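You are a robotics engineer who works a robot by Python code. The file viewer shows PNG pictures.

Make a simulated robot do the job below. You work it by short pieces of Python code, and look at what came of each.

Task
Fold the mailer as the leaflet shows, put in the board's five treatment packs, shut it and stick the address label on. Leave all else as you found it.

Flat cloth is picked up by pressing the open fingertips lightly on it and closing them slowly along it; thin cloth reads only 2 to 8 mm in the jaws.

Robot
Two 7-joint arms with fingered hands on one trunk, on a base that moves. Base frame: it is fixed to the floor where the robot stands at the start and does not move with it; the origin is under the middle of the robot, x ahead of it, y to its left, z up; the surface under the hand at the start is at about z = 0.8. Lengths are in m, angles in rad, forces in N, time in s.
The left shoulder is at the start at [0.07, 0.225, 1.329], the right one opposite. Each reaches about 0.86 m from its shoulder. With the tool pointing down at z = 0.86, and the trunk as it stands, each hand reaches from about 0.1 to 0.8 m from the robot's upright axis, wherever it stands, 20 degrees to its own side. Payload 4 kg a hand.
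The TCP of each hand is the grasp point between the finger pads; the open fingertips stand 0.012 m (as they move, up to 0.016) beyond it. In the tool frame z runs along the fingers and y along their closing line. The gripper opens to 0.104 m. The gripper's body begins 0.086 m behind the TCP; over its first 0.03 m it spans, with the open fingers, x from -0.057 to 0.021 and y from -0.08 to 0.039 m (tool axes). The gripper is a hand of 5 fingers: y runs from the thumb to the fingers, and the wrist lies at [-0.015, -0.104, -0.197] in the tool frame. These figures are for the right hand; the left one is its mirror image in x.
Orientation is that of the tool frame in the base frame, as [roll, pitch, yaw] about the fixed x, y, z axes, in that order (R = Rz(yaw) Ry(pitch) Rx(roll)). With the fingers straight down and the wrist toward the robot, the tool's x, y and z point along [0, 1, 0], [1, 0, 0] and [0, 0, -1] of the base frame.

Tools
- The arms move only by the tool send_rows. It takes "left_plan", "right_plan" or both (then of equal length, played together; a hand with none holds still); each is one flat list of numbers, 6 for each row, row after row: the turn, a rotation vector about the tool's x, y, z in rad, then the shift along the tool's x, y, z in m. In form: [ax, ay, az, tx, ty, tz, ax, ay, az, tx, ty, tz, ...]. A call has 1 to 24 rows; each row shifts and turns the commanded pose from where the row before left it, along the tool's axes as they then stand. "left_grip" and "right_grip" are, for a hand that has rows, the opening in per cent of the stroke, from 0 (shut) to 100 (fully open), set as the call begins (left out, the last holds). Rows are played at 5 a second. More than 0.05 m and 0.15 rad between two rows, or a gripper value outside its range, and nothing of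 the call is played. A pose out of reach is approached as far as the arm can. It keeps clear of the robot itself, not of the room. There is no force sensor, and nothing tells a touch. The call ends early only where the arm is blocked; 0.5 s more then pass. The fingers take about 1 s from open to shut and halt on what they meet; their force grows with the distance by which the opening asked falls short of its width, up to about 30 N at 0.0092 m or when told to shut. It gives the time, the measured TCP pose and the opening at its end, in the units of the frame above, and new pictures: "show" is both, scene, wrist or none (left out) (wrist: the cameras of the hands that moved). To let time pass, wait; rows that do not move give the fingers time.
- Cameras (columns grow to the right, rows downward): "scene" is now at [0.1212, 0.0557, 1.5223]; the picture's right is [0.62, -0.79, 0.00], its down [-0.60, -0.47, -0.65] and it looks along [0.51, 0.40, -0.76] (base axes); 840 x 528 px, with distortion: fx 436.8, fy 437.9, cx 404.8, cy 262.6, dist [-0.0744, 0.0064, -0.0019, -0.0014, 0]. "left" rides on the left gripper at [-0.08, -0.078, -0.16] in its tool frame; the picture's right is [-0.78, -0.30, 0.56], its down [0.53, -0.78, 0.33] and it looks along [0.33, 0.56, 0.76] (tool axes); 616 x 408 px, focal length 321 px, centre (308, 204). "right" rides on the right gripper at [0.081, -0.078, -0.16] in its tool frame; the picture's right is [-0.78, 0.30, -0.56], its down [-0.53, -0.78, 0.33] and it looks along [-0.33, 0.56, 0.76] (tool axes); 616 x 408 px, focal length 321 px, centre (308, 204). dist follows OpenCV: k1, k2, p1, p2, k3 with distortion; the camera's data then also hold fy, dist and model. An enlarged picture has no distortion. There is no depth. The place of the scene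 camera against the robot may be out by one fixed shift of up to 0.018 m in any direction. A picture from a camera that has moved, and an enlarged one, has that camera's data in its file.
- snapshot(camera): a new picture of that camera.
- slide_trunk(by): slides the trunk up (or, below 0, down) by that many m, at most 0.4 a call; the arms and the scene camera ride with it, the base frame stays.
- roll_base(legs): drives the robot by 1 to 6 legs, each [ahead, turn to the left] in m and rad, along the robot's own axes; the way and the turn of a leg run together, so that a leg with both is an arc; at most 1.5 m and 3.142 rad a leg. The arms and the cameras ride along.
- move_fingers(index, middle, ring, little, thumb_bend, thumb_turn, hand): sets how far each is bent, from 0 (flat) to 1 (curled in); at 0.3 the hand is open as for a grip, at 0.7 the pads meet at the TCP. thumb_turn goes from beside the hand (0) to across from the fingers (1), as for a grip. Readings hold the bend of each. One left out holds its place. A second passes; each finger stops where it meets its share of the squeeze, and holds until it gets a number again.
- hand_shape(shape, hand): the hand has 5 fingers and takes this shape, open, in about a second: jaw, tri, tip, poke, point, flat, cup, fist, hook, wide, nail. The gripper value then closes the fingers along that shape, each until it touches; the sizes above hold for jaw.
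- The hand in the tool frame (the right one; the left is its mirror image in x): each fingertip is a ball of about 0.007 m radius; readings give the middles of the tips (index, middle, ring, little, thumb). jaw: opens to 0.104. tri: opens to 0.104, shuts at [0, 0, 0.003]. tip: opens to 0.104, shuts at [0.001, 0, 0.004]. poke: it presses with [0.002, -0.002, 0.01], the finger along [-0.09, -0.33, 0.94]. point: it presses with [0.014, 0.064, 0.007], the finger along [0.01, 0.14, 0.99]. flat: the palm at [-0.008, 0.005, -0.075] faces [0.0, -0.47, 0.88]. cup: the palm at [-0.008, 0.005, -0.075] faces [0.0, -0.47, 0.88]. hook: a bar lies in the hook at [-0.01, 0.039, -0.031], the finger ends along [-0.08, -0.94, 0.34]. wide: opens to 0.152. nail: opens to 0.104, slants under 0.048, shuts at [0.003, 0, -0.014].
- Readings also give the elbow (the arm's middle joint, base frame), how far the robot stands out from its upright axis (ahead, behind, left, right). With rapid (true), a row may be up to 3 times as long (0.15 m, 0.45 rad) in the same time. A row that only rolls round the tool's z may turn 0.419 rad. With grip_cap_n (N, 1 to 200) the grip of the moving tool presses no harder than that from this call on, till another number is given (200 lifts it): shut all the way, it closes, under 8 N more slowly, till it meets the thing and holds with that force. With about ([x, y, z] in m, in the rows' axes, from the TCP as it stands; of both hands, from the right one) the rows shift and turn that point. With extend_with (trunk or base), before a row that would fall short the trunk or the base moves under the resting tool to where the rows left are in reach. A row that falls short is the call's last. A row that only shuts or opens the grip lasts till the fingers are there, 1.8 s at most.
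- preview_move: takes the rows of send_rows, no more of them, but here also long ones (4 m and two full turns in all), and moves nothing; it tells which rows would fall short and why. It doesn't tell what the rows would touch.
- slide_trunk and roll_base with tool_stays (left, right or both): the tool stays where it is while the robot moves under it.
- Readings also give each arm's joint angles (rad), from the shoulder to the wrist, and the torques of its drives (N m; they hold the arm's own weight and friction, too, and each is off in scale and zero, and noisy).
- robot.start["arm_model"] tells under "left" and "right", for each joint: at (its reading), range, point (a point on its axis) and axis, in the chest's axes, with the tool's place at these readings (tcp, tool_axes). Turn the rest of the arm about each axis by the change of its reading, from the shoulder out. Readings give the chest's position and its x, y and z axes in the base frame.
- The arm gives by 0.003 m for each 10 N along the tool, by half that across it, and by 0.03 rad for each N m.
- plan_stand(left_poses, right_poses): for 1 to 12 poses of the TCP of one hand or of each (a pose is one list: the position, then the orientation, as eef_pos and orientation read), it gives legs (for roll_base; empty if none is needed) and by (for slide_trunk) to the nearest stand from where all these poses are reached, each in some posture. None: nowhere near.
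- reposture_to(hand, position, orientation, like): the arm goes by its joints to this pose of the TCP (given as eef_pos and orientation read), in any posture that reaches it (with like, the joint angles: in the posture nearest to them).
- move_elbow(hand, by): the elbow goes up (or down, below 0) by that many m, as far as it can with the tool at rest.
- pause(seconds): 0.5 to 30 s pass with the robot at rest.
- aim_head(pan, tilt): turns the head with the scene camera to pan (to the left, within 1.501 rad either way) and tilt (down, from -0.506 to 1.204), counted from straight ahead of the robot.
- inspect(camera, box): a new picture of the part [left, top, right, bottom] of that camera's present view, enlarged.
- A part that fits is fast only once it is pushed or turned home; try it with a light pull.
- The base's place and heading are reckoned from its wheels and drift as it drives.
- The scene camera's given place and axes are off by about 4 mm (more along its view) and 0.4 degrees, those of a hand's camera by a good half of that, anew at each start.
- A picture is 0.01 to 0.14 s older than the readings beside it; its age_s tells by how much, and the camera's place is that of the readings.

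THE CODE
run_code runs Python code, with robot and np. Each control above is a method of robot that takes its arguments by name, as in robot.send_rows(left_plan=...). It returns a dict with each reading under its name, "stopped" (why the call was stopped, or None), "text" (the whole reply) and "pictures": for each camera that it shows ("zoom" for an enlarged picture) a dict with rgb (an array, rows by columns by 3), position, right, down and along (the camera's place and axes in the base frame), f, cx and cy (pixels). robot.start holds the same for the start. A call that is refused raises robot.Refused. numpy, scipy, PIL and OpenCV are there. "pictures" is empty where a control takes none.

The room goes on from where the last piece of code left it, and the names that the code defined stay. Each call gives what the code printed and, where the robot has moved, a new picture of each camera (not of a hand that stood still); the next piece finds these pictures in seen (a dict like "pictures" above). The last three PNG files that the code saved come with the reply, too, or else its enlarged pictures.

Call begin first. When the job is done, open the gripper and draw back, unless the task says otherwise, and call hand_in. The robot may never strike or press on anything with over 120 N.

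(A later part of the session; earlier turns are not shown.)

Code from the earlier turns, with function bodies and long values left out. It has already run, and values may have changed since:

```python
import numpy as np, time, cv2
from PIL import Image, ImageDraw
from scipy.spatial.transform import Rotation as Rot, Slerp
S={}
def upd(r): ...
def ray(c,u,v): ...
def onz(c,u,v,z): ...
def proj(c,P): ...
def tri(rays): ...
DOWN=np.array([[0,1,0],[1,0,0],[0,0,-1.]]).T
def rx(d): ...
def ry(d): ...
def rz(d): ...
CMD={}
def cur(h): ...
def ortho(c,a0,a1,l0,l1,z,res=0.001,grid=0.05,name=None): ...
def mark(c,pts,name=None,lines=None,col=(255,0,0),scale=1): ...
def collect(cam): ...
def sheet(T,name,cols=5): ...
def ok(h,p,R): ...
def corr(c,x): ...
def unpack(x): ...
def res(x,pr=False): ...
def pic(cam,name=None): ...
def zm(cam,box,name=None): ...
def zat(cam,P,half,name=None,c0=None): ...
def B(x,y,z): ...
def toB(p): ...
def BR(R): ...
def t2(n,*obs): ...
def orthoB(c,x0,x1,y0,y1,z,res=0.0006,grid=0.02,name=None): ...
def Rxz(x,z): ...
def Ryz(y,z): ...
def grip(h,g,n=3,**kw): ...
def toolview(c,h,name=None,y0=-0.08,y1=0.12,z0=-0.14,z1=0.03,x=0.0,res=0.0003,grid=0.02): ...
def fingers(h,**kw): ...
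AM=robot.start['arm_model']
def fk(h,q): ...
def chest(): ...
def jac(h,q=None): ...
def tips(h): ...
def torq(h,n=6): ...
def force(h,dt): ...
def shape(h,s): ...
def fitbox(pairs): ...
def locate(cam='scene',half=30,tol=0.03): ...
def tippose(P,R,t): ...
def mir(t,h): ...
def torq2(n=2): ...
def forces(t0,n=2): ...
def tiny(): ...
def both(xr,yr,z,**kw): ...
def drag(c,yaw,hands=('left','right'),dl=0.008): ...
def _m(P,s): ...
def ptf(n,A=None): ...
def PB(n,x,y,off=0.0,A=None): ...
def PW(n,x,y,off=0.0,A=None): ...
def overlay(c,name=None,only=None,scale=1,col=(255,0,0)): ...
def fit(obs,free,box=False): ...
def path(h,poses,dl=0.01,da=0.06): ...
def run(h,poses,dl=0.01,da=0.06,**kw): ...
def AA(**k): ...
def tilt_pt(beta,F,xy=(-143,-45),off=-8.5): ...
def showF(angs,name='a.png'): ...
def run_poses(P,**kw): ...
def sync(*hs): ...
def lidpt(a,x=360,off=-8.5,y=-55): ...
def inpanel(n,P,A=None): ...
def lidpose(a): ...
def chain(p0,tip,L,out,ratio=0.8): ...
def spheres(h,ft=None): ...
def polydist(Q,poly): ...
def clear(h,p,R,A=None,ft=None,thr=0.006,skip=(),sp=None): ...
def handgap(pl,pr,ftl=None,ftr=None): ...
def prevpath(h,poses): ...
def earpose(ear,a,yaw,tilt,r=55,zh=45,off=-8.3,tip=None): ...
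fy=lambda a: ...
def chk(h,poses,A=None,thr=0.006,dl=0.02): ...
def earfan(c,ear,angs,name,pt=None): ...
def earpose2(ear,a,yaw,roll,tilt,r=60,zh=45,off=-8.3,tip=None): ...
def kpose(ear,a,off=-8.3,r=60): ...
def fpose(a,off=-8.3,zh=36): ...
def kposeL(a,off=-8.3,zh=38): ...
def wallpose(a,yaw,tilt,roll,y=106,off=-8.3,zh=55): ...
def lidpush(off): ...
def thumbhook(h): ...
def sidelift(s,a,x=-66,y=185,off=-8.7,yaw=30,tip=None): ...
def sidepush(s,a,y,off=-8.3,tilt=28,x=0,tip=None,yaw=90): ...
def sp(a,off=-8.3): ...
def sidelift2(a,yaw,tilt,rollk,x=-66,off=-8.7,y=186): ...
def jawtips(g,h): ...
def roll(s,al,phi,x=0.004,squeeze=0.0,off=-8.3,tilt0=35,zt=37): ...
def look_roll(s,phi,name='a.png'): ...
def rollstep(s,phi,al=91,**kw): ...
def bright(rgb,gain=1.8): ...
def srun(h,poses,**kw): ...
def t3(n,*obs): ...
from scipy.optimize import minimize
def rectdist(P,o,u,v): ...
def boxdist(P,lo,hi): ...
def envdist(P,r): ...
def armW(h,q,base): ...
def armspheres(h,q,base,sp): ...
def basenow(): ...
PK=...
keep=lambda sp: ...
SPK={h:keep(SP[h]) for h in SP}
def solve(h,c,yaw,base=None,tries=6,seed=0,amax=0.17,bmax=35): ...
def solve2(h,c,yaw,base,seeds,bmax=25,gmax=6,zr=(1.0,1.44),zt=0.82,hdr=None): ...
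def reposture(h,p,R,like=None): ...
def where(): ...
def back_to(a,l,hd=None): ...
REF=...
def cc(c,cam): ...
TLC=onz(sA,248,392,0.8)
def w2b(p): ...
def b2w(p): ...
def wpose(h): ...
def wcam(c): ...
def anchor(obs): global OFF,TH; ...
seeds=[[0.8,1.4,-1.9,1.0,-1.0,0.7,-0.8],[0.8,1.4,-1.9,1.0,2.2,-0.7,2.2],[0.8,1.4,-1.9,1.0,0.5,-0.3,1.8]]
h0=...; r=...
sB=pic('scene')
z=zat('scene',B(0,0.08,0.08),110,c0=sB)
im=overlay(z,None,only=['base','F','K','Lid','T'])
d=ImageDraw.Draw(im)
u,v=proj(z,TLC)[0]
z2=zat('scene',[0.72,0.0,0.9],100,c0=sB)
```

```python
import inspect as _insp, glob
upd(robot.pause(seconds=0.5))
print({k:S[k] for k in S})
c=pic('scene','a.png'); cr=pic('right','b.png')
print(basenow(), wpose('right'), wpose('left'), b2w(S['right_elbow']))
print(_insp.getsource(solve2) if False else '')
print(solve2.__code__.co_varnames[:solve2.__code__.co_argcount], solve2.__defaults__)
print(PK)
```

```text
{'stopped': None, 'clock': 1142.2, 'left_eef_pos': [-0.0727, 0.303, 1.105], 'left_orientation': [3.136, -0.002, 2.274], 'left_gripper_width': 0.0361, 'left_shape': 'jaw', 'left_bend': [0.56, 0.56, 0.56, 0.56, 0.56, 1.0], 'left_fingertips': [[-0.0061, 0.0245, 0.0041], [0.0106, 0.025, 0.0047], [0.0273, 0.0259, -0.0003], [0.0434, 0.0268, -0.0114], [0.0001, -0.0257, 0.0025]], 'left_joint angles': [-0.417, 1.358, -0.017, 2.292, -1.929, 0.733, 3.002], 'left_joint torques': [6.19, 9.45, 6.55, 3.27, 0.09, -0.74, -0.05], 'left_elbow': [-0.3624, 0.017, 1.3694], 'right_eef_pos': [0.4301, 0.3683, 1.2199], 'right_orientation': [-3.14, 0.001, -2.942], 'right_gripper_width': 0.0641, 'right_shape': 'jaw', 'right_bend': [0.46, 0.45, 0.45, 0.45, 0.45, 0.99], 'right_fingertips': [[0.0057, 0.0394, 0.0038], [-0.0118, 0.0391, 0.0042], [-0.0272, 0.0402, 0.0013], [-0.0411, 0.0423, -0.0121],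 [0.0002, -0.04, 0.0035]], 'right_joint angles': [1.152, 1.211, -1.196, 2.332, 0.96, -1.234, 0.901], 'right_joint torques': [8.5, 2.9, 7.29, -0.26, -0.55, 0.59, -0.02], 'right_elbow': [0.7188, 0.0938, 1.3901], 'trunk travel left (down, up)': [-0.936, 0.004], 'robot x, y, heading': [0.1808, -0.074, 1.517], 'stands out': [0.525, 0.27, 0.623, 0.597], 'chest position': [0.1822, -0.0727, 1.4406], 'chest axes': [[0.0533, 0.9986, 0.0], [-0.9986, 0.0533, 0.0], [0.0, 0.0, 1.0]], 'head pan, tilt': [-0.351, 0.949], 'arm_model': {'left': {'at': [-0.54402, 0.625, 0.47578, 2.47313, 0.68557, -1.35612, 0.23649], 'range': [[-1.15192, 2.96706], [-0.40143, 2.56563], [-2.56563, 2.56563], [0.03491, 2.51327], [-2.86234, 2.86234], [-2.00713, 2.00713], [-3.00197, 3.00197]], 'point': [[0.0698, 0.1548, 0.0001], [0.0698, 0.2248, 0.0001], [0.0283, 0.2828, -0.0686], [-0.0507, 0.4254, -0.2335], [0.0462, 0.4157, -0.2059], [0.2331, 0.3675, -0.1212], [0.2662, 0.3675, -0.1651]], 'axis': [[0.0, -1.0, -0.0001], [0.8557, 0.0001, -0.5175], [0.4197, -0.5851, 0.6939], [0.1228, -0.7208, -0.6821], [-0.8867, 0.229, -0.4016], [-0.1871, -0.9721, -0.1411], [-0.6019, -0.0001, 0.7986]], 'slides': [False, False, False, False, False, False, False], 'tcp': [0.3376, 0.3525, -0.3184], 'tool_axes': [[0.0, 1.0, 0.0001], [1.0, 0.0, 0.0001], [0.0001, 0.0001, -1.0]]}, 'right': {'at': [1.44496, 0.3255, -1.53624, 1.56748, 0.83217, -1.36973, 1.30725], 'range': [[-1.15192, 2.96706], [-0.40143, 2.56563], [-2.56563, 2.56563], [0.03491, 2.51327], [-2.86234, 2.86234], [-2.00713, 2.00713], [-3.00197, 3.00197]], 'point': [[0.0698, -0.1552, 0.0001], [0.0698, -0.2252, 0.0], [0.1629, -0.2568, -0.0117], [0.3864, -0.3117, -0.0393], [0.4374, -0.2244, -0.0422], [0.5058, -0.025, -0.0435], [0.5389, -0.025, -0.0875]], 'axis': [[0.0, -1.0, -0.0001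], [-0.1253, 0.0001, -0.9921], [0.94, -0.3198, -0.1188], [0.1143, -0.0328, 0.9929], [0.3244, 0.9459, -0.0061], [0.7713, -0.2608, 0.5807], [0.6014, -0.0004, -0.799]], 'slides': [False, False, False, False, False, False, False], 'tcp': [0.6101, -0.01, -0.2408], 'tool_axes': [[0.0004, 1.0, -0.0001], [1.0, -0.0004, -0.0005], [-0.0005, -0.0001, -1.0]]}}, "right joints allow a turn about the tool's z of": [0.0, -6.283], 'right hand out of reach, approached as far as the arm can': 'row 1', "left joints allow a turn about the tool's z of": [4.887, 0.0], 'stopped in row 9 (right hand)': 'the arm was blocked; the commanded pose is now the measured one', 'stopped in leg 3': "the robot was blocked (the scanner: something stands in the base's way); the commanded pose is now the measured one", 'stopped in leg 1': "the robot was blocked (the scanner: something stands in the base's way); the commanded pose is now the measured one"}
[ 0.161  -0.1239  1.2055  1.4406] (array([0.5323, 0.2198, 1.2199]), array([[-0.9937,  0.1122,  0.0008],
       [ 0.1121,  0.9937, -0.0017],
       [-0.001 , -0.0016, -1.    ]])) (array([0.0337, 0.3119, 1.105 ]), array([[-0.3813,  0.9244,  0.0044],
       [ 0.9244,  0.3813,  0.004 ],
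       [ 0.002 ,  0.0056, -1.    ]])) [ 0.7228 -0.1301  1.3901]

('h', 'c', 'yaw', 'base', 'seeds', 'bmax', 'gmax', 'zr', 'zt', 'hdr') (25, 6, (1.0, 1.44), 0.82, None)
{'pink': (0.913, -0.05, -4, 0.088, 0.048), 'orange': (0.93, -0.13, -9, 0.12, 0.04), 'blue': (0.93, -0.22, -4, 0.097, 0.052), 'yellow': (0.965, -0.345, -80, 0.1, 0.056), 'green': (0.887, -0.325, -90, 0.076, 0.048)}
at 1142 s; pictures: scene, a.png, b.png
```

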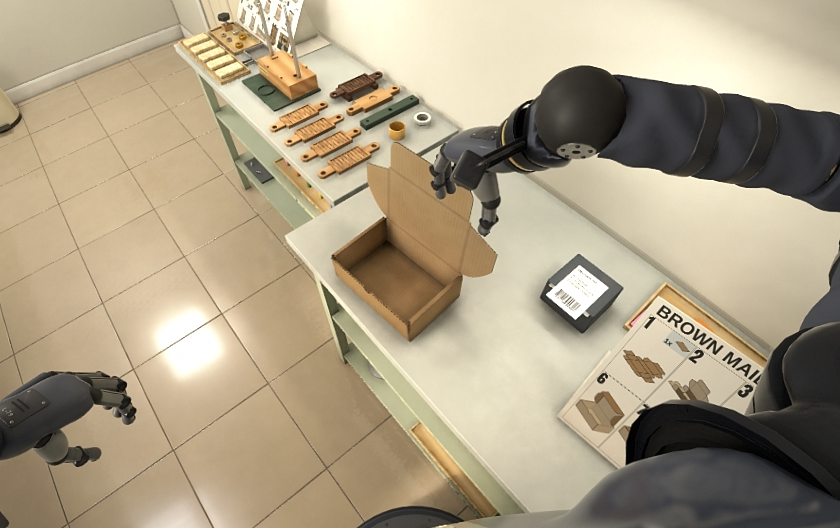

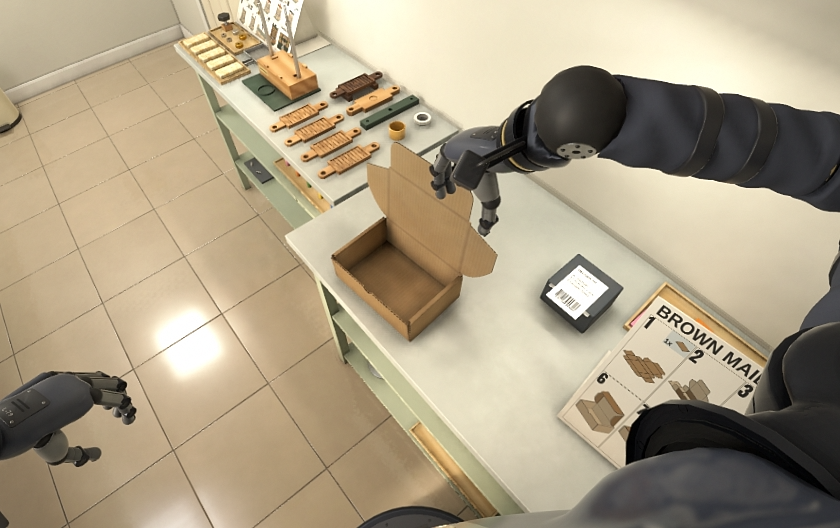

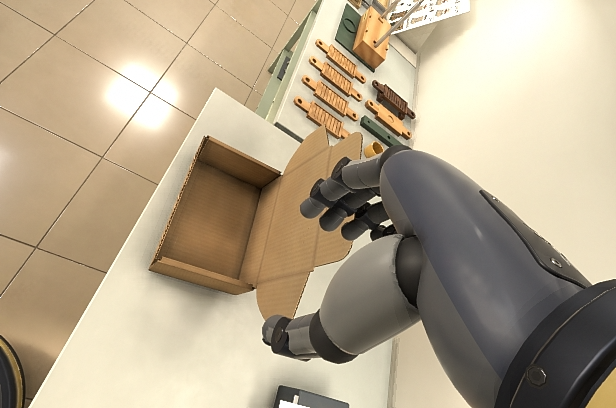

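```python
code='''
QR=np.array(AM['right']['range'])
def Rh(yaw,b=0,g=0): return rz(yaw)@rx(b)@ry(g)@DOWN
def cl(q,base,sp=None,h='right'):
    p,R,P,r,el=armspheres(h,q,base,sp or SPK[h]); d=envdist(P,r)
    return {k:round(float(v.min())*1000) for k,v in d.items()}
def clnow(h='right'):
    sp=spheres(h); return cl(np.array(S[h+'_joint angles']),basenow(),(sp[0],sp[1]),h), b2w(S[h+'_elbow']).round(3), np.array(S[h+'_joint angles']).round(2), round(basenow()[3],3)
def ikopt(p,R,base,q0,zfree=None,h='right',wq=0.002,cap=0.06,marg=0.12,elb=None):
    """max clearance IK; returns q,z,clear"""
    rng=np.array(AM[h]['range']); q0=np.array(q0,float)
    def un(x): return x[:7],np.r_[base[:3],x[7]]
    def eq(x):
        q,b=un(x); pp,RR,_=armW(h,q,b); return np.r_[pp-p,0.3*Rot.from_matrix(RR@R.T).as_rotvec()]
    def ineq(x):
        q,b=un(x); _,_,P,r,el=armspheres(h,q,b,SPK[h]); d=envdist(P[:18],r[:18])
        return np.concatenate([v for k,v in d.items()])-x[8]
    def obj(x):
        return -x[8]+wq*np.sum((x[:7]-q0)**2)
    zb=zfree or (base[3],base[3])
    s=minimize(obj,np.r_[q0,np.mean(zb),0.0],method='SLSQP',bounds=[(a+marg,b-marg) for a,b in rng]+[zb,(-0.1,cap)],constraints=[dict(type='eq',fun=eq),dict(type='ineq',fun=ineq)],options=dict(maxiter=80,ftol=1e-8))
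    q,b=un(s.x)
    return q,b,float(np.abs(eq(s.x)).max())
'''
open('lib14.py','w').write(code); exec(code)
b0=basenow()
seeds=[[0.74,1.49,-2.42,0.89,2.45,-0.75,1.86],[0.74,1.49,-2.42,0.89,2.45-np.pi,0.75,1.86-np.pi],[0.67,1.53,-2.42,0.9,-1.82,-0.27,-1.75],[0.67,1.53,-2.42,0.9,1.2,0.25,1.4],[1.15,1.2,-1.8,1.3,0.96,-0.8,0.9]]
import time
for nm in ['pink','orange','blue']:
    a,l,yw,L_,W_=PK[nm]
    for yaw in (yw-90,yw+90):
        for be in (0,):
            t=time.time()
            for sd in seeds:
                q,b,e=ikopt(np.array([a,l,0.82]),Rh(yaw,be,6),b0,sd,zfree=(1.1,1.44))
                if e<1e-3: print(nm,yaw,be,q.round(2),round(b[3],3),cl(q,b),armW('right',q,b)[2][3].round(2))
```

```text
pink -94 0 [ 1.38  1.1  -2.45  0.88  1.92 -1.19  2.57] 1.287 {'leaf': 38, 'strut': 69, 'wall': 32, 'rwall': 288, 'shelf': 129, 'brk': 301, 'disp': 32} [ 0.72 -0.1   1.24]
pink -94 0 [ 1.38  1.1  -2.45  0.88 -1.22  1.19 -0.57] 1.287 {'leaf': 38, 'strut': 69, 'wall': 32, 'rwall': 288, 'shelf': 129, 'brk': 301, 'disp': 32} [ 0.72 -0.1   1.24]
pink -94 0 [ 1.39  1.11 -2.45  0.89 -1.22  1.19 -0.57] 1.285 {'leaf': 38, 'strut': 69, 'wall': 32, 'rwall': 288, 'shelf': 130, 'brk': 301, 'disp': 32} [ 0.72 -0.1   1.24]
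pink -94 0 [ 1.39  1.11 -2.45  0.89  1.92 -1.19  2.57] 1.284 {'leaf': 38, 'strut': 69, 'wall': 32, 'rwall': 288, 'shelf': 130, 'brk': 300, 'disp': 32} [ 0.72 -0.1   1.24]
pink -94 0 [ 1.24  0.27  1.43  1.26 -1.72 -1.56  1.34] 1.1 {'leaf': 40, 'strut': 69, 'wall': 32, 'rwall': 288, 'shelf': 325, 'brk': 451, 'disp': 32} [0.6 0.1 1. ]
pink 86 0 [-1.03  1.97 -0.45  1.14  0.76  0.75  1.03] 1.219 {'leaf': 53, 'strut': 78, 'wall': 90, 'rwall': 282, 'shelf': 107, 'brk': 252, 'disp': 31} [ 0.72 -0.14  1.27]
pink 86 0 [-1.03  1.99 -0.48  1.15 -2.35 -0.76 -2.13] 1.217 {'leaf': 53, 'strut': 78, 'wall': 90, 'rwall': 287, 'shelf': 108, 'brk': 255, 'disp': 31} [ 0.72 -0.14  1.27]
pink 86 0 [ 1.12  1.29 -2.45  0.83  0.44  0.7   1.16] 1.32 {'leaf': 50, 'strut': 78, 'wall': 90, 'rwall': 258, 'shelf': 114, 'brk': 243, 'disp': 31} [ 0.72 -0.17  1.26]
pink 86 0 [ 1.14  1.3  -2.45  0.84  0.41  0.7   1.17] 1.316 {'leaf': 50, 'strut': 78, 'wall': 90, 'rwall': 256, 'shelf': 114, 'brk': 241, 'disp': 31} [ 0.72 -0.17  1.26]
orange -99 0 [ 1.26  1.18 -2.45  0.8   2.03 -1.12  2.47] 1.299 {'leaf': 48, 'strut': 80, 'wall': 10, 'rwall': 288, 'shelf': 127, 'brk': 277, 'disp': 96} [ 0.72 -0.13  1.24]
orange -99 0 [ 1.26  1.18 -2.45  0.8  -1.12  1.12 -0.67] 1.299 {'leaf': 47, 'strut': 80, 'wall': 10, 'rwall': 288, 'shelf': 127, 'brk': 277, 'disp': 96} [ 0.72 -0.13  1.24]
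orange -99 0 [ 1.27  1.19 -2.45  0.81 -1.12  1.13 -0.67] 1.297 {'leaf': 48, 'strut': 80, 'wall': 10, 'rwall': 288, 'shelf': 127, 'brk': 276, 'disp': 96} [ 0.72 -0.13  1.24]
orange -99 0 [ 1.28  1.19 -2.45  0.81  2.01 -1.13  2.47] 1.297 {'leaf': 48, 'strut': 80, 'wall': 10, 'rwall': 288, 'shelf': 127, 'brk': 276, 'disp': 96} [ 0.72 -0.13  1.24]
orange -99 0 [ 1.3   1.2  -2.45  0.83  2.   -1.14  2.48] 1.293 {'leaf': 48, 'strut': 80, 'wall': 10, 'rwall': 288, 'shelf': 127, 'brk': 274, 'disp': 96} [ 0.72 -0.13  1.24]
orange 81 0 [ 1.    1.37 -2.45  0.77  0.58  0.81  1.09] 1.306 {'leaf': 47, 'strut': 88, 'wall': 73, 'rwall': 223, 'shelf': 124, 'brk': 219, 'disp': 113} [ 0.72 -0.2   1.25]
orange 81 0 [ 1.    1.37 -2.45  0.77 -2.56 -0.81 -2.05] 1.306 {'leaf': 48, 'strut': 88, 'wall': 73, 'rwall': 223, 'shelf': 124, 'brk': 219, 'disp': 113} [ 0.72 -0.2   1.25]
orange 81 0 [-0.86  1.88 -0.71  1.08 -2.36 -0.85 -2.12] 1.207 {'leaf': 50, 'strut': 88, 'wall': 73, 'rwall': 223, 'shelf': 120, 'brk': 223, 'disp': 113} [ 0.72 -0.18  1.25]
orange 81 0 [ 1.02  1.38 -2.45  0.78  0.55  0.81  1.1 ] 1.303 {'leaf': 48, 'strut': 88, 'wall': 73, 'rwall': 223, 'shelf': 124, 'brk': 218, 'disp': 113} [ 0.72 -0.2   1.25]
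orange 81 0 [ 1.04  1.39 -2.45  0.79  0.53  0.8   1.11] 1.3 {'leaf': 48, 'strut': 88, 'wall': 73, 'rwall': 222, 'shelf': 124, 'brk': 217, 'disp': 113} [ 0.72 -0.2   1.25]
blue -94 0 [ 1.12  1.29 -2.45  0.83  2.05 -0.94  2.33] 1.321 {'leaf': 50, 'strut': 81, 'wall': 15, 'rwall': 214, 'shelf': 113, 'brk': 242, 'disp': 172} [ 0.72 -0.17  1.26]
blue -94 0 [ 1.12  1.29 -2.45  0.83 -1.09  0.94 -0.82] 1.321 {'leaf': 50, 'strut': 81, 'wall': 15, 'rwall': 214, 'shelf': 113, 'brk': 242, 'disp': 172} [ 0.72 -0.17  1.26]
blue -94 0 [ 1.13  1.3  -2.45  0.84 -1.11  0.94 -0.81] 1.319 {'leaf': 50, 'strut': 81, 'wall': 15, 'rwall': 214, 'shelf': 113, 'brk': 241, 'disp': 172} [ 0.72 -0.17  1.26]
blue -94 0 [ 1.13  1.3  -2.45  0.85  2.03 -0.94  2.33] 1.318 {'leaf': 50, 'strut': 81, 'wall': 15, 'rwall': 214, 'shelf': 113, 'brk': 241, 'disp': 172} [ 0.72 -0.17  1.26]
blue -94 0 [ 1.15  1.31 -2.45  0.86  2.01 -0.95  2.34] 1.314 {'leaf': 50, 'strut': 81, 'wall': 15, 'rwall': 214, 'shelf': 113, 'brk': 239, 'disp': 172} [ 0.72 -0.17  1.26]
blue 86 0 [ 0.86  1.47 -2.45  0.69 -2.51 -1.04 -2.18] 1.266 {'leaf': 39, 'strut': 90, 'wall': 73, 'rwall': 133, 'shelf': 149, 'brk': 203, 'disp': 201} [ 0.71 -0.23  1.22]
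blue 86 0 [ 0.87  1.48 -2.45  0.69  0.63  1.04  0.96] 1.265 {'leaf': 39, 'strut': 90, 'wall': 73, 'rwall': 133, 'shelf': 149, 'brk': 203, 'disp': 201} [ 0.71 -0.23  1.23]
blue 86 0 [ 0.89  1.49 -2.45  0.71  0.6   1.04  0.97] 1.262 {'leaf': 39, 'strut': 90, 'wall': 73, 'rwall': 133, 'shelf': 148, 'brk': 203, 'disp': 201} [ 0.71 -0.24  1.23]
at 1142 s; pictures: none, as the robot has not moved
```

```python
code='''
def qnow(h='right'): return np.array(S[h+'_joint angles'],float)
def seglin(q0,q1,b0,b1=None,h='right',n=12):
    b1=b0 if b1 is None else b1; out={}; ps=[]
    for t in np.linspace(0,1,n):
        q=q0+(q1-q0)*t; b=b0+(b1-b0)*t; c=cl(q,b,h=h); p,R,_=armW(h,q,b); ps.append(p)
        for k,v in c.items(): out[k]=min(out.get(k,999),v)
        bc=clear(h,p,R,thr=0.05,ft=jawtips(100,h)); bc=[v for k,v in bc.items() if not k.startswith('table')]
        out['box']=min([out.get('box',999)]+bc)
    ps=np.array(ps); out['zmin']=round(ps[:,2].min(),3)
    return out
'''
open('lib14.py','a').write(code); exec(code)
b=basenow(); q=qnow(); WP=[]
for p,R in [((0.74,0.14,1.17),Rh(86)),((0.89,0.05,1.09),Rh(86)),((0.89,-0.15,1.03),Rh(86))]:
    q1,b1,e=ikopt(np.array(p),R,b,q,wq=0.02,cap=0.05)
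    print(p,q1.round(2),e,armW('right',q1,b)[2][3].round(2),seglin(q,q1,b)); q=q1; WP.append((np.array(p),R,q1))
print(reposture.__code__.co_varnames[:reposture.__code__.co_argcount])
```

```text
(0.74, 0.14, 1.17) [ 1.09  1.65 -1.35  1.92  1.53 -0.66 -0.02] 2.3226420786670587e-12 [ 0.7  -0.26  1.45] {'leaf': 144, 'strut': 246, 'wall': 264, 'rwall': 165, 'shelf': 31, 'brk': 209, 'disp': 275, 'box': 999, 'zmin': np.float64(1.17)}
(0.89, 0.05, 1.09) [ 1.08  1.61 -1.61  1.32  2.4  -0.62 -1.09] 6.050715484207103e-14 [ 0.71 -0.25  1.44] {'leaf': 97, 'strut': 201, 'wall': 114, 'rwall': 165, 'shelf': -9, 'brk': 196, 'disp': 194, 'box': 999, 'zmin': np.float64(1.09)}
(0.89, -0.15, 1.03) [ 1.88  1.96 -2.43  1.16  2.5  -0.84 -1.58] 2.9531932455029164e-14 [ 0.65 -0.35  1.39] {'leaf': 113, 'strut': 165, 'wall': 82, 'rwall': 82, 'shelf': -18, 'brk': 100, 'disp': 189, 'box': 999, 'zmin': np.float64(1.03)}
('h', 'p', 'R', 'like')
at 1142 s; pictures: none, as the robot has not moved
```

```python
b=basenow(); b[3]=1.37; q=qnow(); WP=[]
print(seglin(q,q,basenow(),b))
for p,R in [((0.70,0.12,1.16),Rh(86)),((0.89,0.06,1.04),Rh(86)),((0.89,-0.12,0.99),Rh(86))]:
    q1,b1,e=ikopt(np.array(p),R,b,q if p[0]<0.8 else [1.1,1.3,-2.0,1.1,0.5,0.3,1.1],wq=0.02,cap=0.05)
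    print(p,q1.round(2),e,armW('right',q1,b)[2][3].round(2),seglin(q,q1,b)); q=q1; WP.append((np.array(p),R,q1))
```

```text
{'leaf': 196, 'strut': 272, 'wall': 279, 'rwall': 288, 'shelf': 39, 'brk': 265, 'disp': 337, 'box': 999, 'zmin': np.float64(1.149)}
(0.7, 0.12, 1.16) [ 1.22  1.76 -1.31  2.12  1.52 -0.82  0.1 ] 1.823987306973635e-12 [ 0.69 -0.29  1.39] {'leaf': 132, 'strut': 224, 'wall': 278, 'rwall': 134, 'shelf': 52, 'brk': 208, 'disp': 267, 'box': 999, 'zmin': np.float64(1.141)}
(0.89, 0.06, 1.04) [ 1.31  1.62 -1.76  1.34 -0.86  0.67  2.16] 9.120215693769751e-11 [ 0.71 -0.25  1.37] {'leaf': 123, 'strut': 198, 'wall': 114, 'rwall': 134, 'shelf': 39, 'brk': 197, 'disp': 144, 'box': 999, 'zmin': np.float64(1.04)}
(0.89, -0.12, 0.99) [ 1.09  1.81 -1.96  1.26 -0.16  0.71  1.38] 1.7763568394002505e-14 [ 0.68 -0.31  1.39] {'leaf': 77, 'strut': 148, 'wall': 109, 'rwall': 118, 'shelf': 39, 'brk': 132, 'disp': 108, 'box': 999, 'zmin': np.float64(0.99)}
at 1142 s; pictures: none, as the robot has not moved
```

```python
upd(robot.slide_trunk(by=1.37-basenow()[3])); CMD.clear(); print(clnow())
for p,R,q in WP[:2]:
    r=reposture('right',p,R,[float(x) for x in q]); CMD.clear(); print(wpose('right')[0],clnow(),S['clock'])
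```

```text
({'leaf': 196, 'strut': 272, 'wall': 278, 'rwall': 289, 'shelf': 66, 'brk': 266, 'disp': 330}, array([ 0.722, -0.13 ,  1.326]), array([ 1.15,  1.21, -1.2 ,  2.33,  0.96, -1.23,  0.9 ]), np.float64(1.37))
right [0.7008 0.1201 1.1602] [1.079, 1.772, -1.175, 2.119, 1.552, -0.806, 0.089] [ 0.6884 -0.2898  1.3957]
[0.7008 0.1201 1.1602] ({'leaf': 135, 'strut': 227, 'wall': 300, 'rwall': 135, 'shelf': 71, 'brk': 213, 'disp': 267}, array([ 0.688, -0.29 ,  1.396]), array([ 1.08,  1.77, -1.18,  2.12,  1.55, -0.81,  0.09]), np.float64(1.367)) 1145.3
right [0.8897 0.0591 1.0404] [0.627, 1.641, -1.094, 1.356, -0.813, 0.658, 2.155] [ 0.7057 -0.2542  1.3674]
[0.8897 0.0591 1.0404] ({'leaf': 118, 'strut': 195, 'wall': 110, 'rwall': 174, 'shelf': 39, 'brk': 198, 'disp': 144}, array([ 0.706, -0.254,  1.367]), array([ 0.63,  1.64, -1.09,  1.36, -0.81,  0.66,  2.15]), np.float64(1.356)) 1149.0
at 1149 s; pictures: scene, right, left
```

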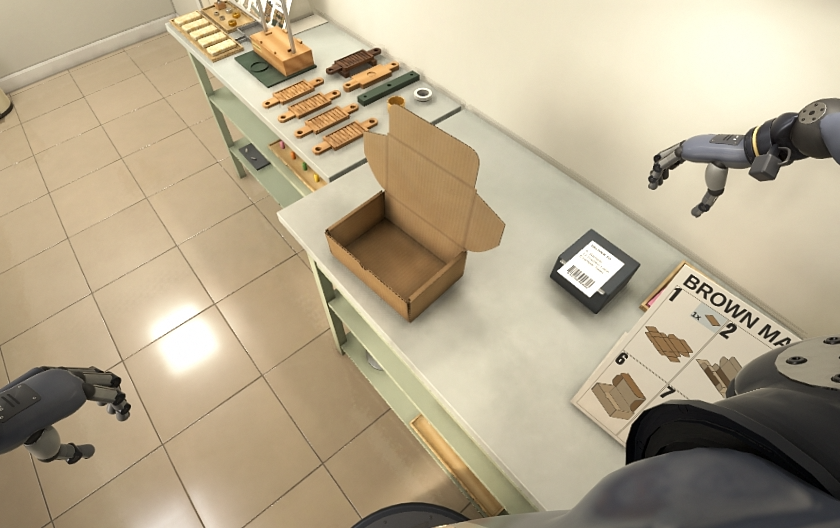

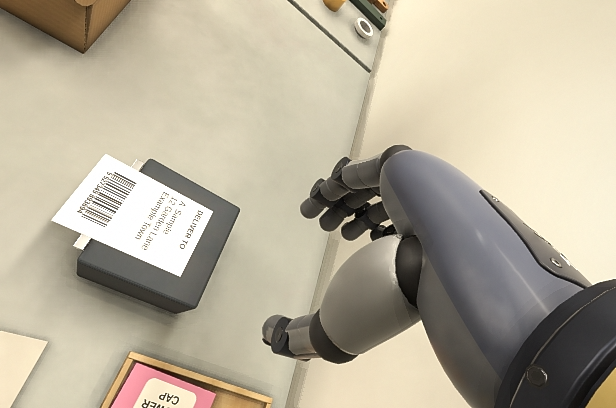

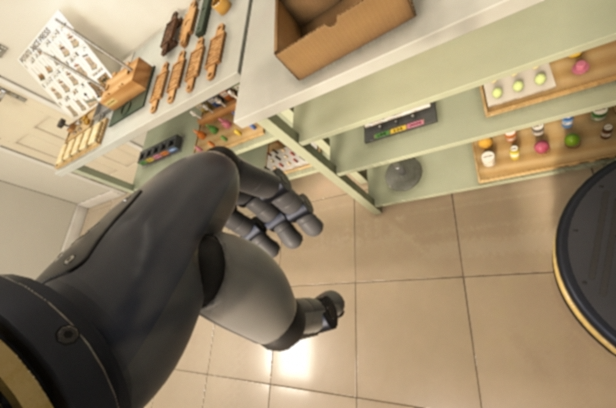

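```python
LB1=zm('right',[30,140,270,299],'a.png'); LBs=zm('scene',[530,215,660,320],'b.png')
b=basenow(); p,R,_=WP[2]
q1,b1,e=ikopt(p,R,b,qnow(),wq=0.02,cap=0.05); print(q1.round(2),e,seglin(qnow(),q1,b))
r=reposture('right',p,R,[float(x) for x in q1]); CMD.clear(); print(clnow())
V1=pic('right')
```

```text
[ 0.97  1.83 -1.84  1.29 -0.14  0.71  1.39] 1.2101430968414206e-14 {'leaf': 77, 'strut': 149, 'wall': 106, 'rwall': 118, 'shelf': 38, 'brk': 133, 'disp': 116, 'box': 999, 'zmin': np.float64(0.99)}
right [ 0.8893 -0.1199  0.9902] [0.967, 1.831, -1.84, 1.283, -0.143, 0.719, 1.391] [ 0.6784 -0.3102  1.3914]
({'leaf': 76, 'strut': 147, 'wall': 111, 'rwall': 118, 'shelf': 53, 'brk': 134, 'disp': 142}, array([ 0.678, -0.31 ,  1.391]), array([ 0.97,  1.83, -1.84,  1.28, -0.14,  0.72,  1.39]), np.float64(1.355))
at 1151 s; pictures: scene, right, a.png, b.png
```

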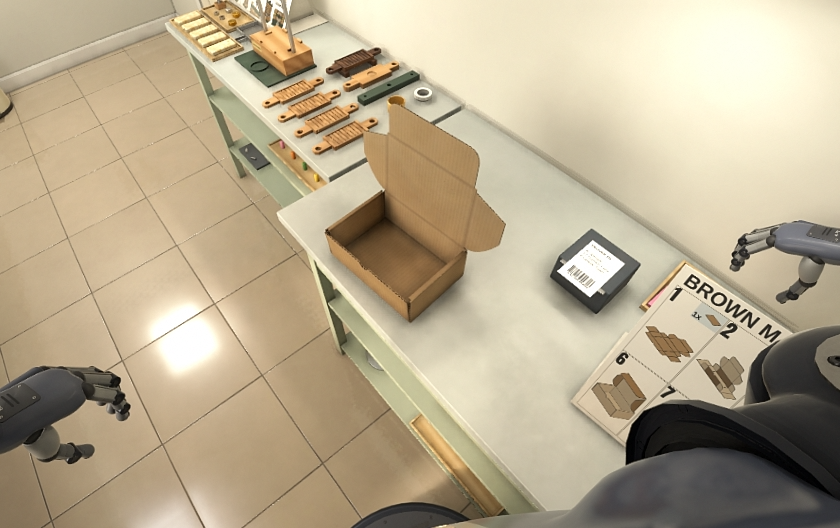

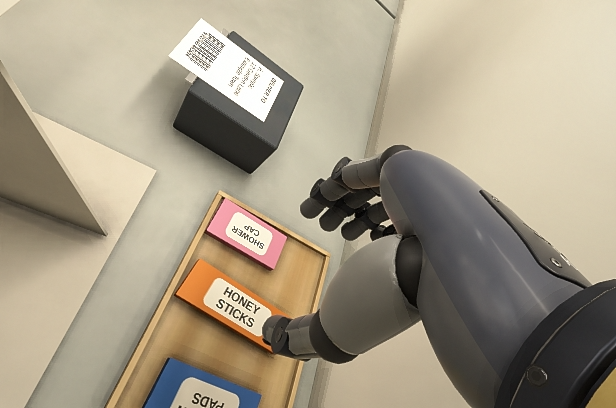

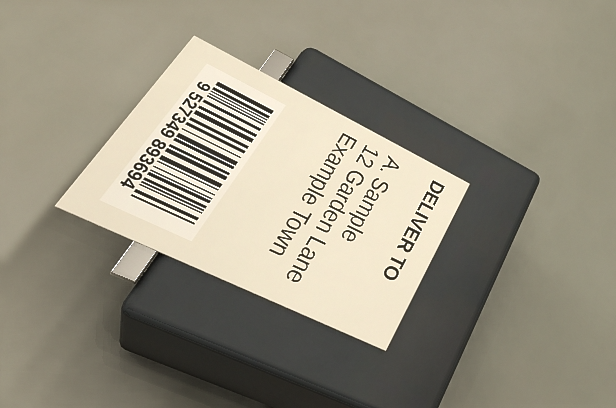

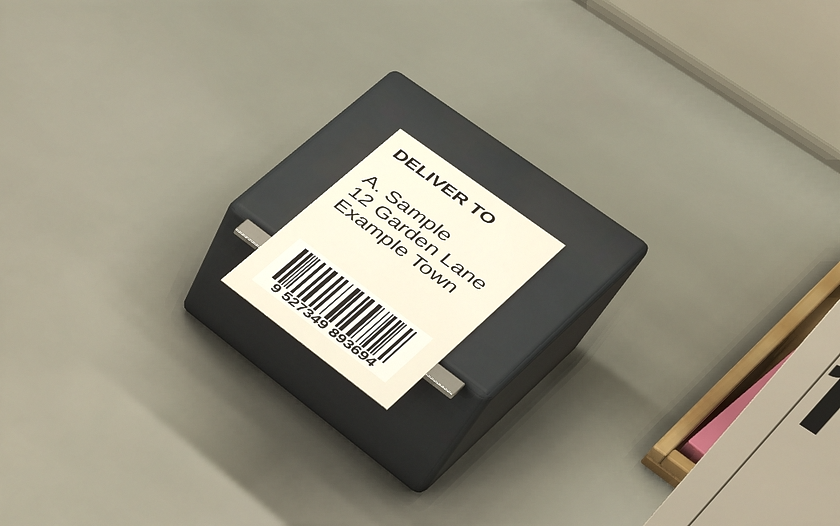

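```python
Z1=zm('right',[120,180,420,379],'a.png'); LB2=zm('right',[130,10,385,179],'c.png')
b=basenow(); p=np.array([0.90,-0.24,0.95]); R=Rh(86)
q1,b1,e=ikopt(p,R,b,qnow(),wq=0.02,cap=0.05); print(q1.round(2),e,seglin(qnow(),q1,b))
```

```text
[ 1.18  1.74 -2.45  0.93  0.33  1.    0.96] 2.3426149908800653e-11 {'leaf': 48, 'strut': 132, 'wall': 104, 'rwall': 92, 'shelf': 53, 'brk': 117, 'disp': 138, 'box': 999, 'zmin': np.float64(0.95)}
at 1151 s; pictures: a.png, c.png
```

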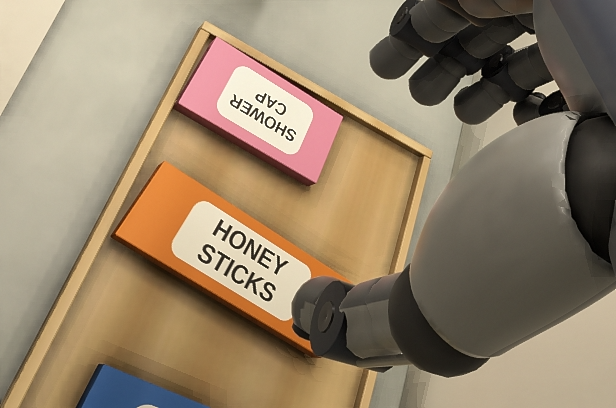

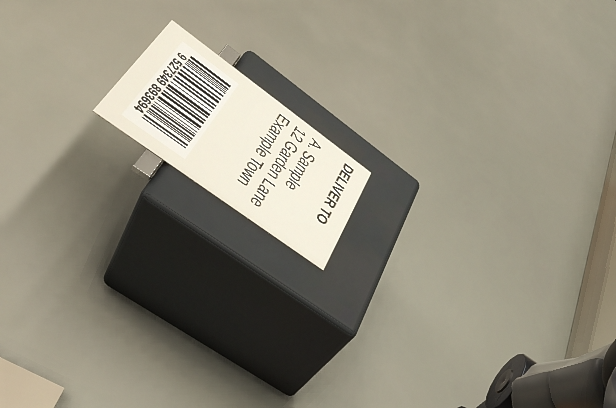

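```python
r=reposture('right',p,R,[float(x) for x in q1]); CMD.clear(); print(clnow())
V2=pic('right')
Z2=zm('right',[170,50,410,209],'a.png'); Z2b=zm('right',[60,170,420,408],'b.png')
```

```text
right [ 0.9    -0.24    0.9512] [1.101, 1.737, -2.4, 0.937, 0.377, 1.007, 0.934] [ 0.6867 -0.2977  1.3611]
({'leaf': 48, 'strut': 132, 'wall': 100, 'rwall': 90, 'shelf': 67, 'brk': 116, 'disp': 226}, array([ 0.687, -0.298,  1.361]), array([ 1.1 ,  1.74, -2.4 ,  0.94,  0.38,  1.01,  0.93]), np.float64(1.355))
at 1152 s; pictures: scene, right, a.png, b.png
```

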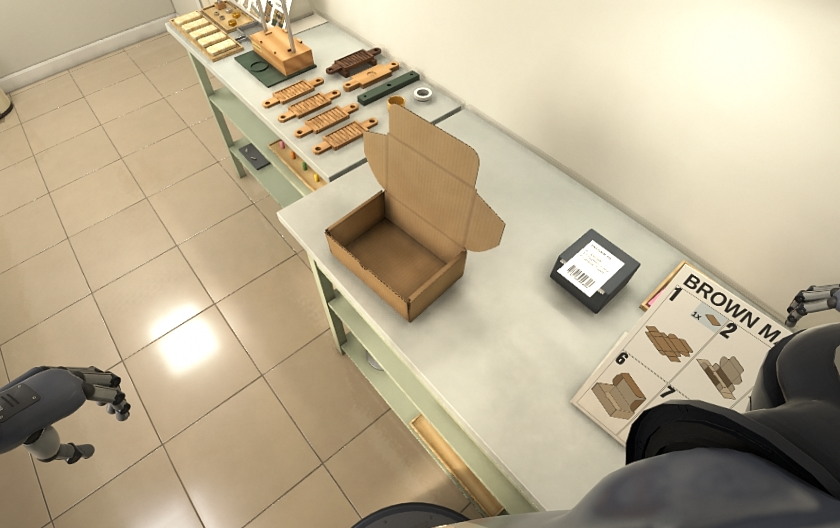

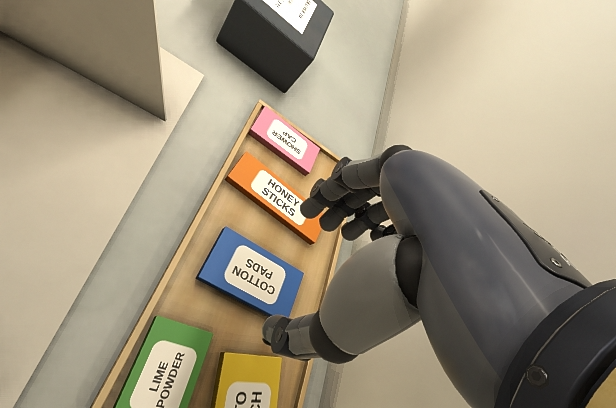

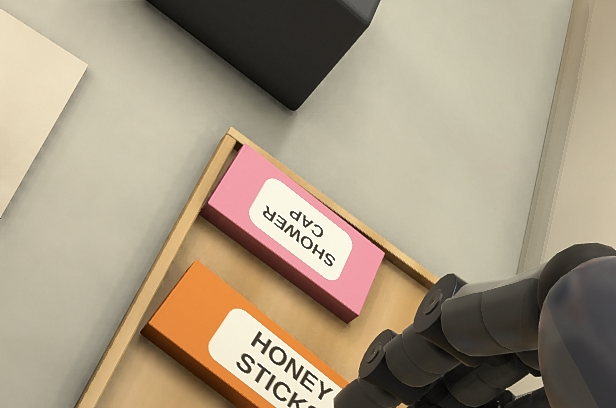

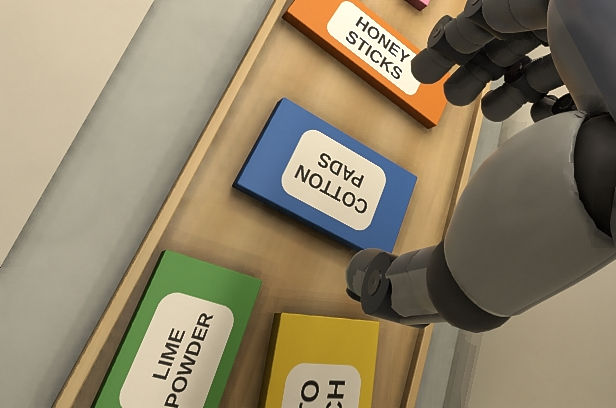

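```python
def T(*obs):
    X,e=tri([ray(c,*uv) for c,uv in obs]); return X,np.round(np.array(e)*1000,1)
for nm,u1,u2 in [('pink FL',(217,37),(244,144)),('pink BL',(343,116),(385,252)),('pink BR',(316,181),(358,316)),('pink FR',(178,102),(205,205)),('or FL',(163,161),(197,260)),('or FR',(113,234),(146,325)),('tray',(205,21),(231,127)),('pink BR bottom',(309,186),(349,323))]:
    print(nm,*T((Z1,u1),(Z2,u2)))
print('blue FL',*T((Z1,(101,363)),(Z2b,(282,97))))
print('blue BL',*T((V1,(261,393)),(Z2b,(417,177))))
print('label')
LAB=[]
for u1,u2,u3 in [((194,36),(171,20),(221,279)),((470,184),(371,173),(401,129)),((386,350),(324,270),(566,246)),((55,206),(93,110),(387,409))]:
    X,e=T((LB1,u1),(LB2,u2),(LBs,u3)); X2,e2=T((LB1,u1),(LB2,u2)); LAB.append(X2); print(X,e,X2,e2)
LAB=np.array(LAB); print([np.linalg.norm(LAB[i]-LAB[(i+1)%4]).round(4) for i in range(4)])
ortho(V2,0.84,1.06,-0.40,0.02,0.82,res=0.0005,grid=0.02,name='a.png');ortho(V1,0.84,1.06,-0.40,0.02,0.82,res=0.0005,grid=0.02,name='b.png');
```

```text
pink FL [ 0.8621 -0.0113  0.8105] [0. 0.]
pink BL [ 0.9515 -0.0187  0.813 ] [0.4 0.4]
pink BR [ 0.9496 -0.0621  0.8086] [0.4 0.4]
pink FR [ 0.8586 -0.0555  0.8073] [0.1 0.1]
or FL [ 0.8643 -0.0894  0.8125] [0.7 0.7]
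or FR [ 0.8577 -0.1299  0.8094] [0.3 0.3]
tray [ 0.8528 -0.0048  0.8083] [0.3 0.3]
pink BR bottom [ 0.9486 -0.0647  0.8033] [0.3 0.3]
blue FL [ 0.8773 -0.1818  0.8093] [0.2 0.2]
blue BL [ 0.9798 -0.1878  0.8072] [0.7 0.7]
label
[0.7429 0.1341 0.8823] [1.8 2.7 1.7] [0.7407 0.1398 0.8744] [0.3 0.3]
[0.8537 0.1319 0.8835] [2.2 2.7 1.9] [0.8544 0.1382 0.8751] [0.2 0.2]
[0.8524 0.0579 0.8837] [2.9 2.3 2. ] [0.8531 0.0628 0.8752] [0. 0.]
[0.7417 0.06   0.8825] [2.4 2.3 1.5] [0.7397 0.0643 0.8749] [0.2 0.2]
[np.float64(0.1137), np.float64(0.0754), np.float64(0.1134), np.float64(0.0756)]
at 1152 s; pictures: a.png, b.png
```

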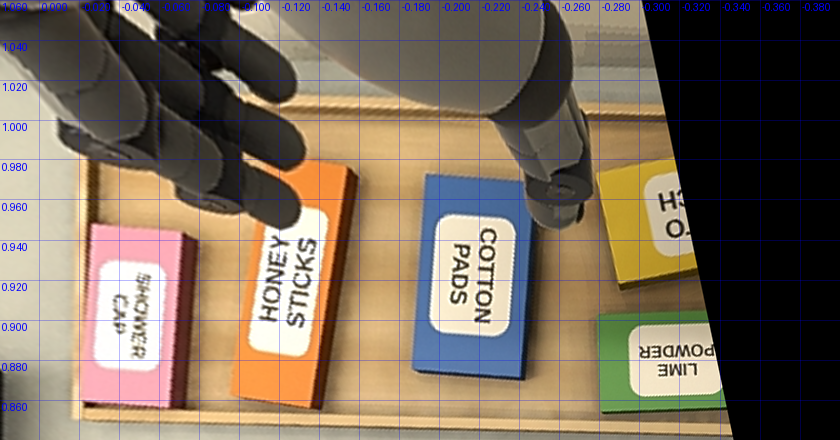

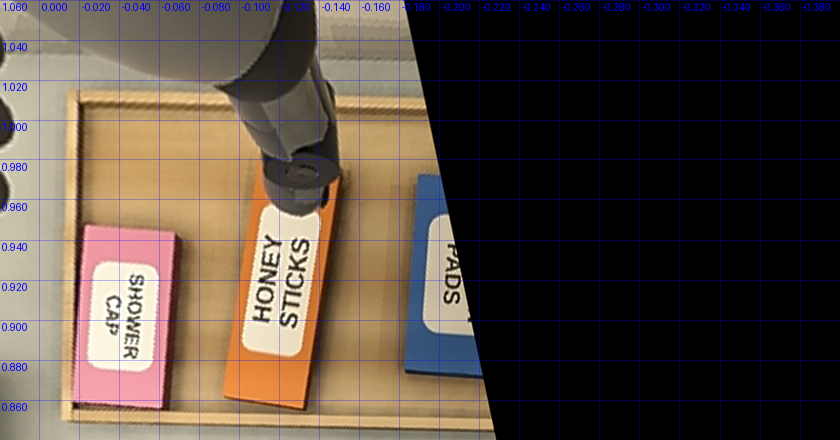

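```python
print('plate corner',*T((V1,(157,171)),(Z2,(87,66))))
print('disp bottom',*T((LB2,(291,395)),(Z2,(296,110))))
za=zat('right',np.array([0.87,-0.04,0.815]),34,'a.png',V2)
zb=zat('right',np.array([0.875,-0.26,0.815]),60,'b.png',V2)
zc=zat('right',np.array([0.865,-0.12,0.815]),34,'c.png',V2)
print(V1['position'],V2['position'])
```

```text
plate corner [ 0.784  -0.0155  0.797 ] [0.2 0.2]
disp bottom [0.8804 0.0435 0.8003] [0.8 0.8]
[ 0.801  -0.1926  1.148 ] [ 0.8103 -0.315   1.1082]
at 1152 s; pictures: a.png, b.png, c.png
```

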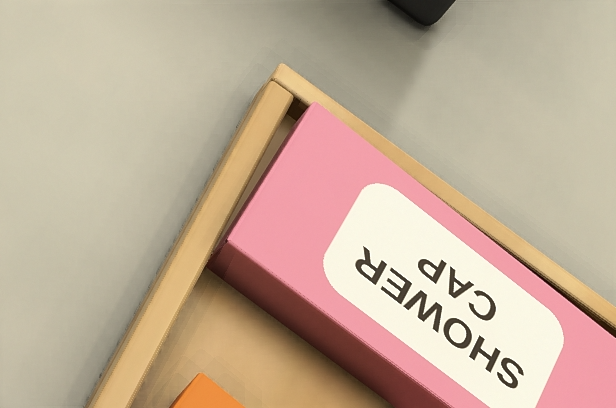

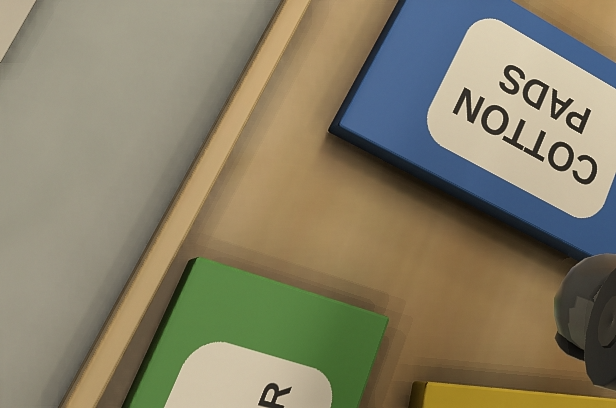

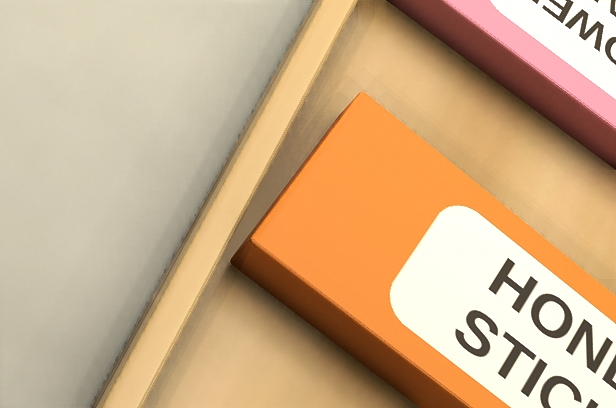

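```python
def thick(c,top,bot,zt):
    P=onz(c,*top,zt); p,d=ray(c,*bot); t=((P-p)[:2]@d[:2])/(d[:2]@d[:2]); Q=p+d*t; return P,round((P[2]-Q[2])*1000,1),round(np.linalg.norm((P-Q)[:2])*1000,1)
for zt in (0.812,0.818):
    print('orange',thick(zc,(252,238),(232,261),zt)); print('pink',thick(za,(229,240),(208,265),zt)); print('pinkB',thick(Z2,(358,316),(349,323),zt)); print('blue',thick(Z2b,(237,181),(232,187),zt))
    print('rim',thick(za,(291,97),(283,115),zt))
for zt in (0.816,):
  for nm,c,uvs in [('pink',Z1,[(217,37),(343,116),(316,181),(180,101)]),('pink',Z2,[(244,144),(385,252),(358,316),(207,204)]),('orange',Z2,[(197,260),(149,322)]),('orange',Z1,[(163,161),(115,233)]),('orange',Z2b,[(447,104),(436,124)]),('blue',Z2b,[(282,97),(417,177),(237,181)]),('green',Z2b,[(167,250),(262,279)]),('yellow',Z2b,[(280,313),(379,321)])]:
    print(nm,[onz(c,*uv,zt)[:2].round(4) for uv in uvs])
```

```text
orange (array([ 0.8583, -0.1297,  0.812 ]), np.float64(10.2), np.float64(0.2))
pink (array([ 0.8588, -0.0573,  0.812 ]), np.float64(9.9), np.float64(0.0))
pinkB (array([ 0.9485, -0.0648,  0.812 ]), np.float64(8.3), np.float64(0.3))
blue (array([ 0.8732, -0.2372,  0.812 ]), np.float64(11.2), np.float64(1.6))
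rim (array([ 0.8575, -0.0149,  0.812 ]), np.float64(5.5), np.float64(1.0))
orange (array([ 0.8573, -0.1335,  0.818 ]), np.float64(9.9), np.float64(0.2))
pink (array([ 0.8578, -0.0625,  0.818 ]), np.float64(9.7), np.float64(0.0))
pinkB (array([ 0.9457, -0.0699,  0.818 ]), np.float64(8.1), np.float64(0.3))
blue (array([ 0.8719, -0.2387,  0.818 ]), np.float64(11.0), np.float64(1.6))
rim (array([ 0.8565, -0.021 ,  0.818 ]), np.float64(5.4), np.float64(1.0))
pink [array([ 0.8611, -0.0143]), array([ 0.9497, -0.0204]), array([ 0.946, -0.065]), array([ 0.8579, -0.058 ])]
pink [array([ 0.8611, -0.0169]), array([ 0.9505, -0.0216]), array([ 0.9466, -0.0682]), array([ 0.8577, -0.0619])]
orange [array([ 0.8643, -0.092 ]), array([ 0.8575, -0.1321])]
orange [array([ 0.863 , -0.0905]), array([ 0.8569, -0.1305])]
orange [array([ 0.9838, -0.1328]), array([ 0.9793, -0.1511])]
blue [array([ 0.876 , -0.1848]), array([ 0.9756, -0.1914]), array([ 0.8723, -0.2382])]
green [array([ 0.8558, -0.28  ]), array([ 0.9041, -0.2777])]
yellow [array([ 0.9194, -0.2895]), array([ 0.9758, -0.2774])]
at 1152 s; pictures: none, as the robot has not moved
```

```python
code='''
def armbox(q,base,h='right',A=None):
    p,R,P,r,el=armspheres(h,q,base,SPK[h])
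    return clear(h,np.zeros(3),np.eye(3),A=A,thr=0.05,sp=(P[:18],r[:18],['up']*9+['fore']*9))
'''
open('lib14.py','a').write(code); exec(code)
PK['blue']=(0.924,-0.2148,-3.8,0.100,0.0535)
b=basenow()
pg=np.array([0.924-0.008,-0.2148,0.822]); Rg=Rh(86.2,0,0)
for g_ in (-2,0,2):
    print(g_,((jawtips(70,'right'))@Rh(86.2,0,g_).T)[:,2].round(4))
qg,bg,e=ikopt(pg,Rg,b,qnow(),zfree=(1.2,1.36),wq=0.002); print(qg.round(2),bg,e,cl(qg,bg),armW('right',qg,bg)[2][3])
for y in (0.038,-0.038):
  for g_ in (55,68):
    print(y,g_,clear('right',B(-0.003,y,0.016),BR(Rh(90)),ft=jawtips(g_,'right'),thr=0.015))
for y in (0.038,-0.038):
    for sd in ([1.15,1.21,-1.2,1.3,0.0,0.3,1.4],[1.0,0.8,-1.0,1.0,0.5,-0.3,0.9]):
        q,bb,e=ikopt(B(-0.003,y,0.016),BR(Rh(90)),b,sd,zfree=(1.15,1.36),wq=0.002); print(y,q.round(2),bb[3].round(3),round(e,4),cl(q,bb),armW('right',q,bb)[2][3],armbox(q,bb))
```

```text
-2 [-0.0025 -0.0025  0.0016  0.0185 -0.0045]
0 [-0.004  -0.004   0.      0.0169 -0.003 ]
2 [-0.0055 -0.0055 -0.0016  0.0153 -0.0015]
[ 0.86  1.52 -2.45  0.77  0.73  1.09  0.85] [ 0.1607 -0.1246  1.2054  1.261 ] 1.4980706675160604e-09 {'leaf': 31, 'strut': 74, 'wall': 88, 'rwall': 117, 'shelf': 147, 'brk': 204, 'disp': 194} [ 0.7078 -0.2447  1.229 ]
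0.038 55 {'base:idxT': 3, 'base:midT': 3, 'base:thT': 4, 'table:idxT': 5, 'table:midT': 5, 'table:thT': 6, 'base:ringT': 7, 'base:mid3': 7, 'base:idx3': 8, 'Il:mid1': 9, 'table:ringT': 9, 'table:mid3': 9, 'Il:mid2': 10, 'base:th3': 10, 'table:idx3': 10, 'KEl:mid1': 11, 'base:ring3': 12, 'table:th3': 12, 'Il:ring1': 12, 'KEl:mid2': 12, 'Il:ring2': 13, 'base:mid2': 13, 'table:ring3': 14, 'KEl:ring1': 15, 'Ol:mid1': 15}
0.038 68 {'base:idxT': 3, 'base:midT': 3, 'base:thT': 4, 'table:idxT': 5, 'table:midT': 5, 'table:thT': 6, 'Il:mid1': 6, 'Il:mid2': 7, 'base:ringT': 7, 'base:mid3': 8, 'KEl:mid1': 8, 'base:idx3': 9, 'table:ringT': 9, 'KEl:mid2': 9, 'table:mid3': 10, 'Il:ring1': 10, 'base:th3': 10, 'table:idx3': 11, 'Il:ring2': 11, 'Il:mid3': 12, 'Ol:mid1': 12, 'base:ring3': 12, 'KEl:ring1': 12, 'table:th3': 12, 'Ol:mid2': 13, 'Il:ring3': 13, 'KEl:ring2': 13, 'Il:idx1': 14, 'FEl:mid1': 14, 'table:ring3': 14, 'KEl:mid3': 14, 'Il:idx2': 15, 'base:mid2': 15, 'FEl:mid2': 15}
-0.038 55 {'base:idxT': 3, 'base:midT': 3, 'base:thT': 4, 'table:idxT': 5, 'table:midT': 5, 'table:thT': 6, 'base:ringT': 7, 'base:mid3': 7, 'base:idx3': 8, 'table:ringT': 9, 'table:mid3': 9, 'base:th3': 10, 'table:idx3': 10, 'base:ring3': 12, 'table:th3': 12, 'Ir:th1': 13, 'base:mid2': 13, 'table:ring3': 14}
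-0.038 68 {'base:idxT': 3, 'base:midT': 3, 'base:thT': 4, 'table:idxT': 5, 'table:midT': 5, 'table:thT': 6, 'base:ringT': 7, 'base:mid3': 8, 'base:idx3': 9, 'table:ringT': 9, 'table:mid3': 10, 'base:th3': 10, 'table:idx3': 11, 'Ir:th1': 11, 'Ir:th2': 11, 'base:ring3': 12, 'Ir:th3': 12, 'table:th3': 12, 'FEr:th1': 13, 'FEr:th2': 14, 'table:ring3': 14, 'base:mid2': 15, 'FEr:th3': 15}
0.038 [ 1.16  0.6  -1.6   1.21  1.09 -0.59  0.38] 1.24 0.0 {'leaf': 72, 'strut': 137, 'wall': 354, 'rwall': 287, 'shelf': 265, 'brk': 482, 'disp': 178} [0.6476 0.042  1.1264] {'Dr:fore': 25, 'Lid:fore': 27, 'T:fore': 27}
0.038 [ 0.97  0.56 -1.3   1.16  0.98 -0.68  0.24] 1.257 0.0 {'leaf': 68, 'strut': 117, 'wall': 371, 'rwall': 287, 'shelf': 298, 'brk': 489, 'disp': 171} [0.6314 0.0294 1.0987] {'Dr:fore': 27, 'Lid:fore': 29, 'T:fore': 30}
-0.038 [ 1.2   0.57 -2.16  1.17  0.51 -0.2   1.26] 1.36 0.0 {'leaf': 149, 'strut': 225, 'wall': 360, 'rwall': 287, 'shelf': 178, 'brk': 459, 'disp': 176} [0.6421 0.0481 1.2446] {'Dr:fore': 33, 'Lid:fore': 41, 'T:fore': 45}
-0.038 [ 0.86  0.67 -1.47  1.23  0.83 -0.46  0.45] 1.344 0.0 {'leaf': 83, 'strut': 142, 'wall': 355, 'rwall': 287, 'shelf': 231, 'brk': 429, 'disp': 174} [ 0.6465 -0.0145  1.1683] {'Dr:fore': 33, 'Lid:fore': 41, 'T:fore': 45}
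at 1152 s; pictures: none, as the robot has not moved
```

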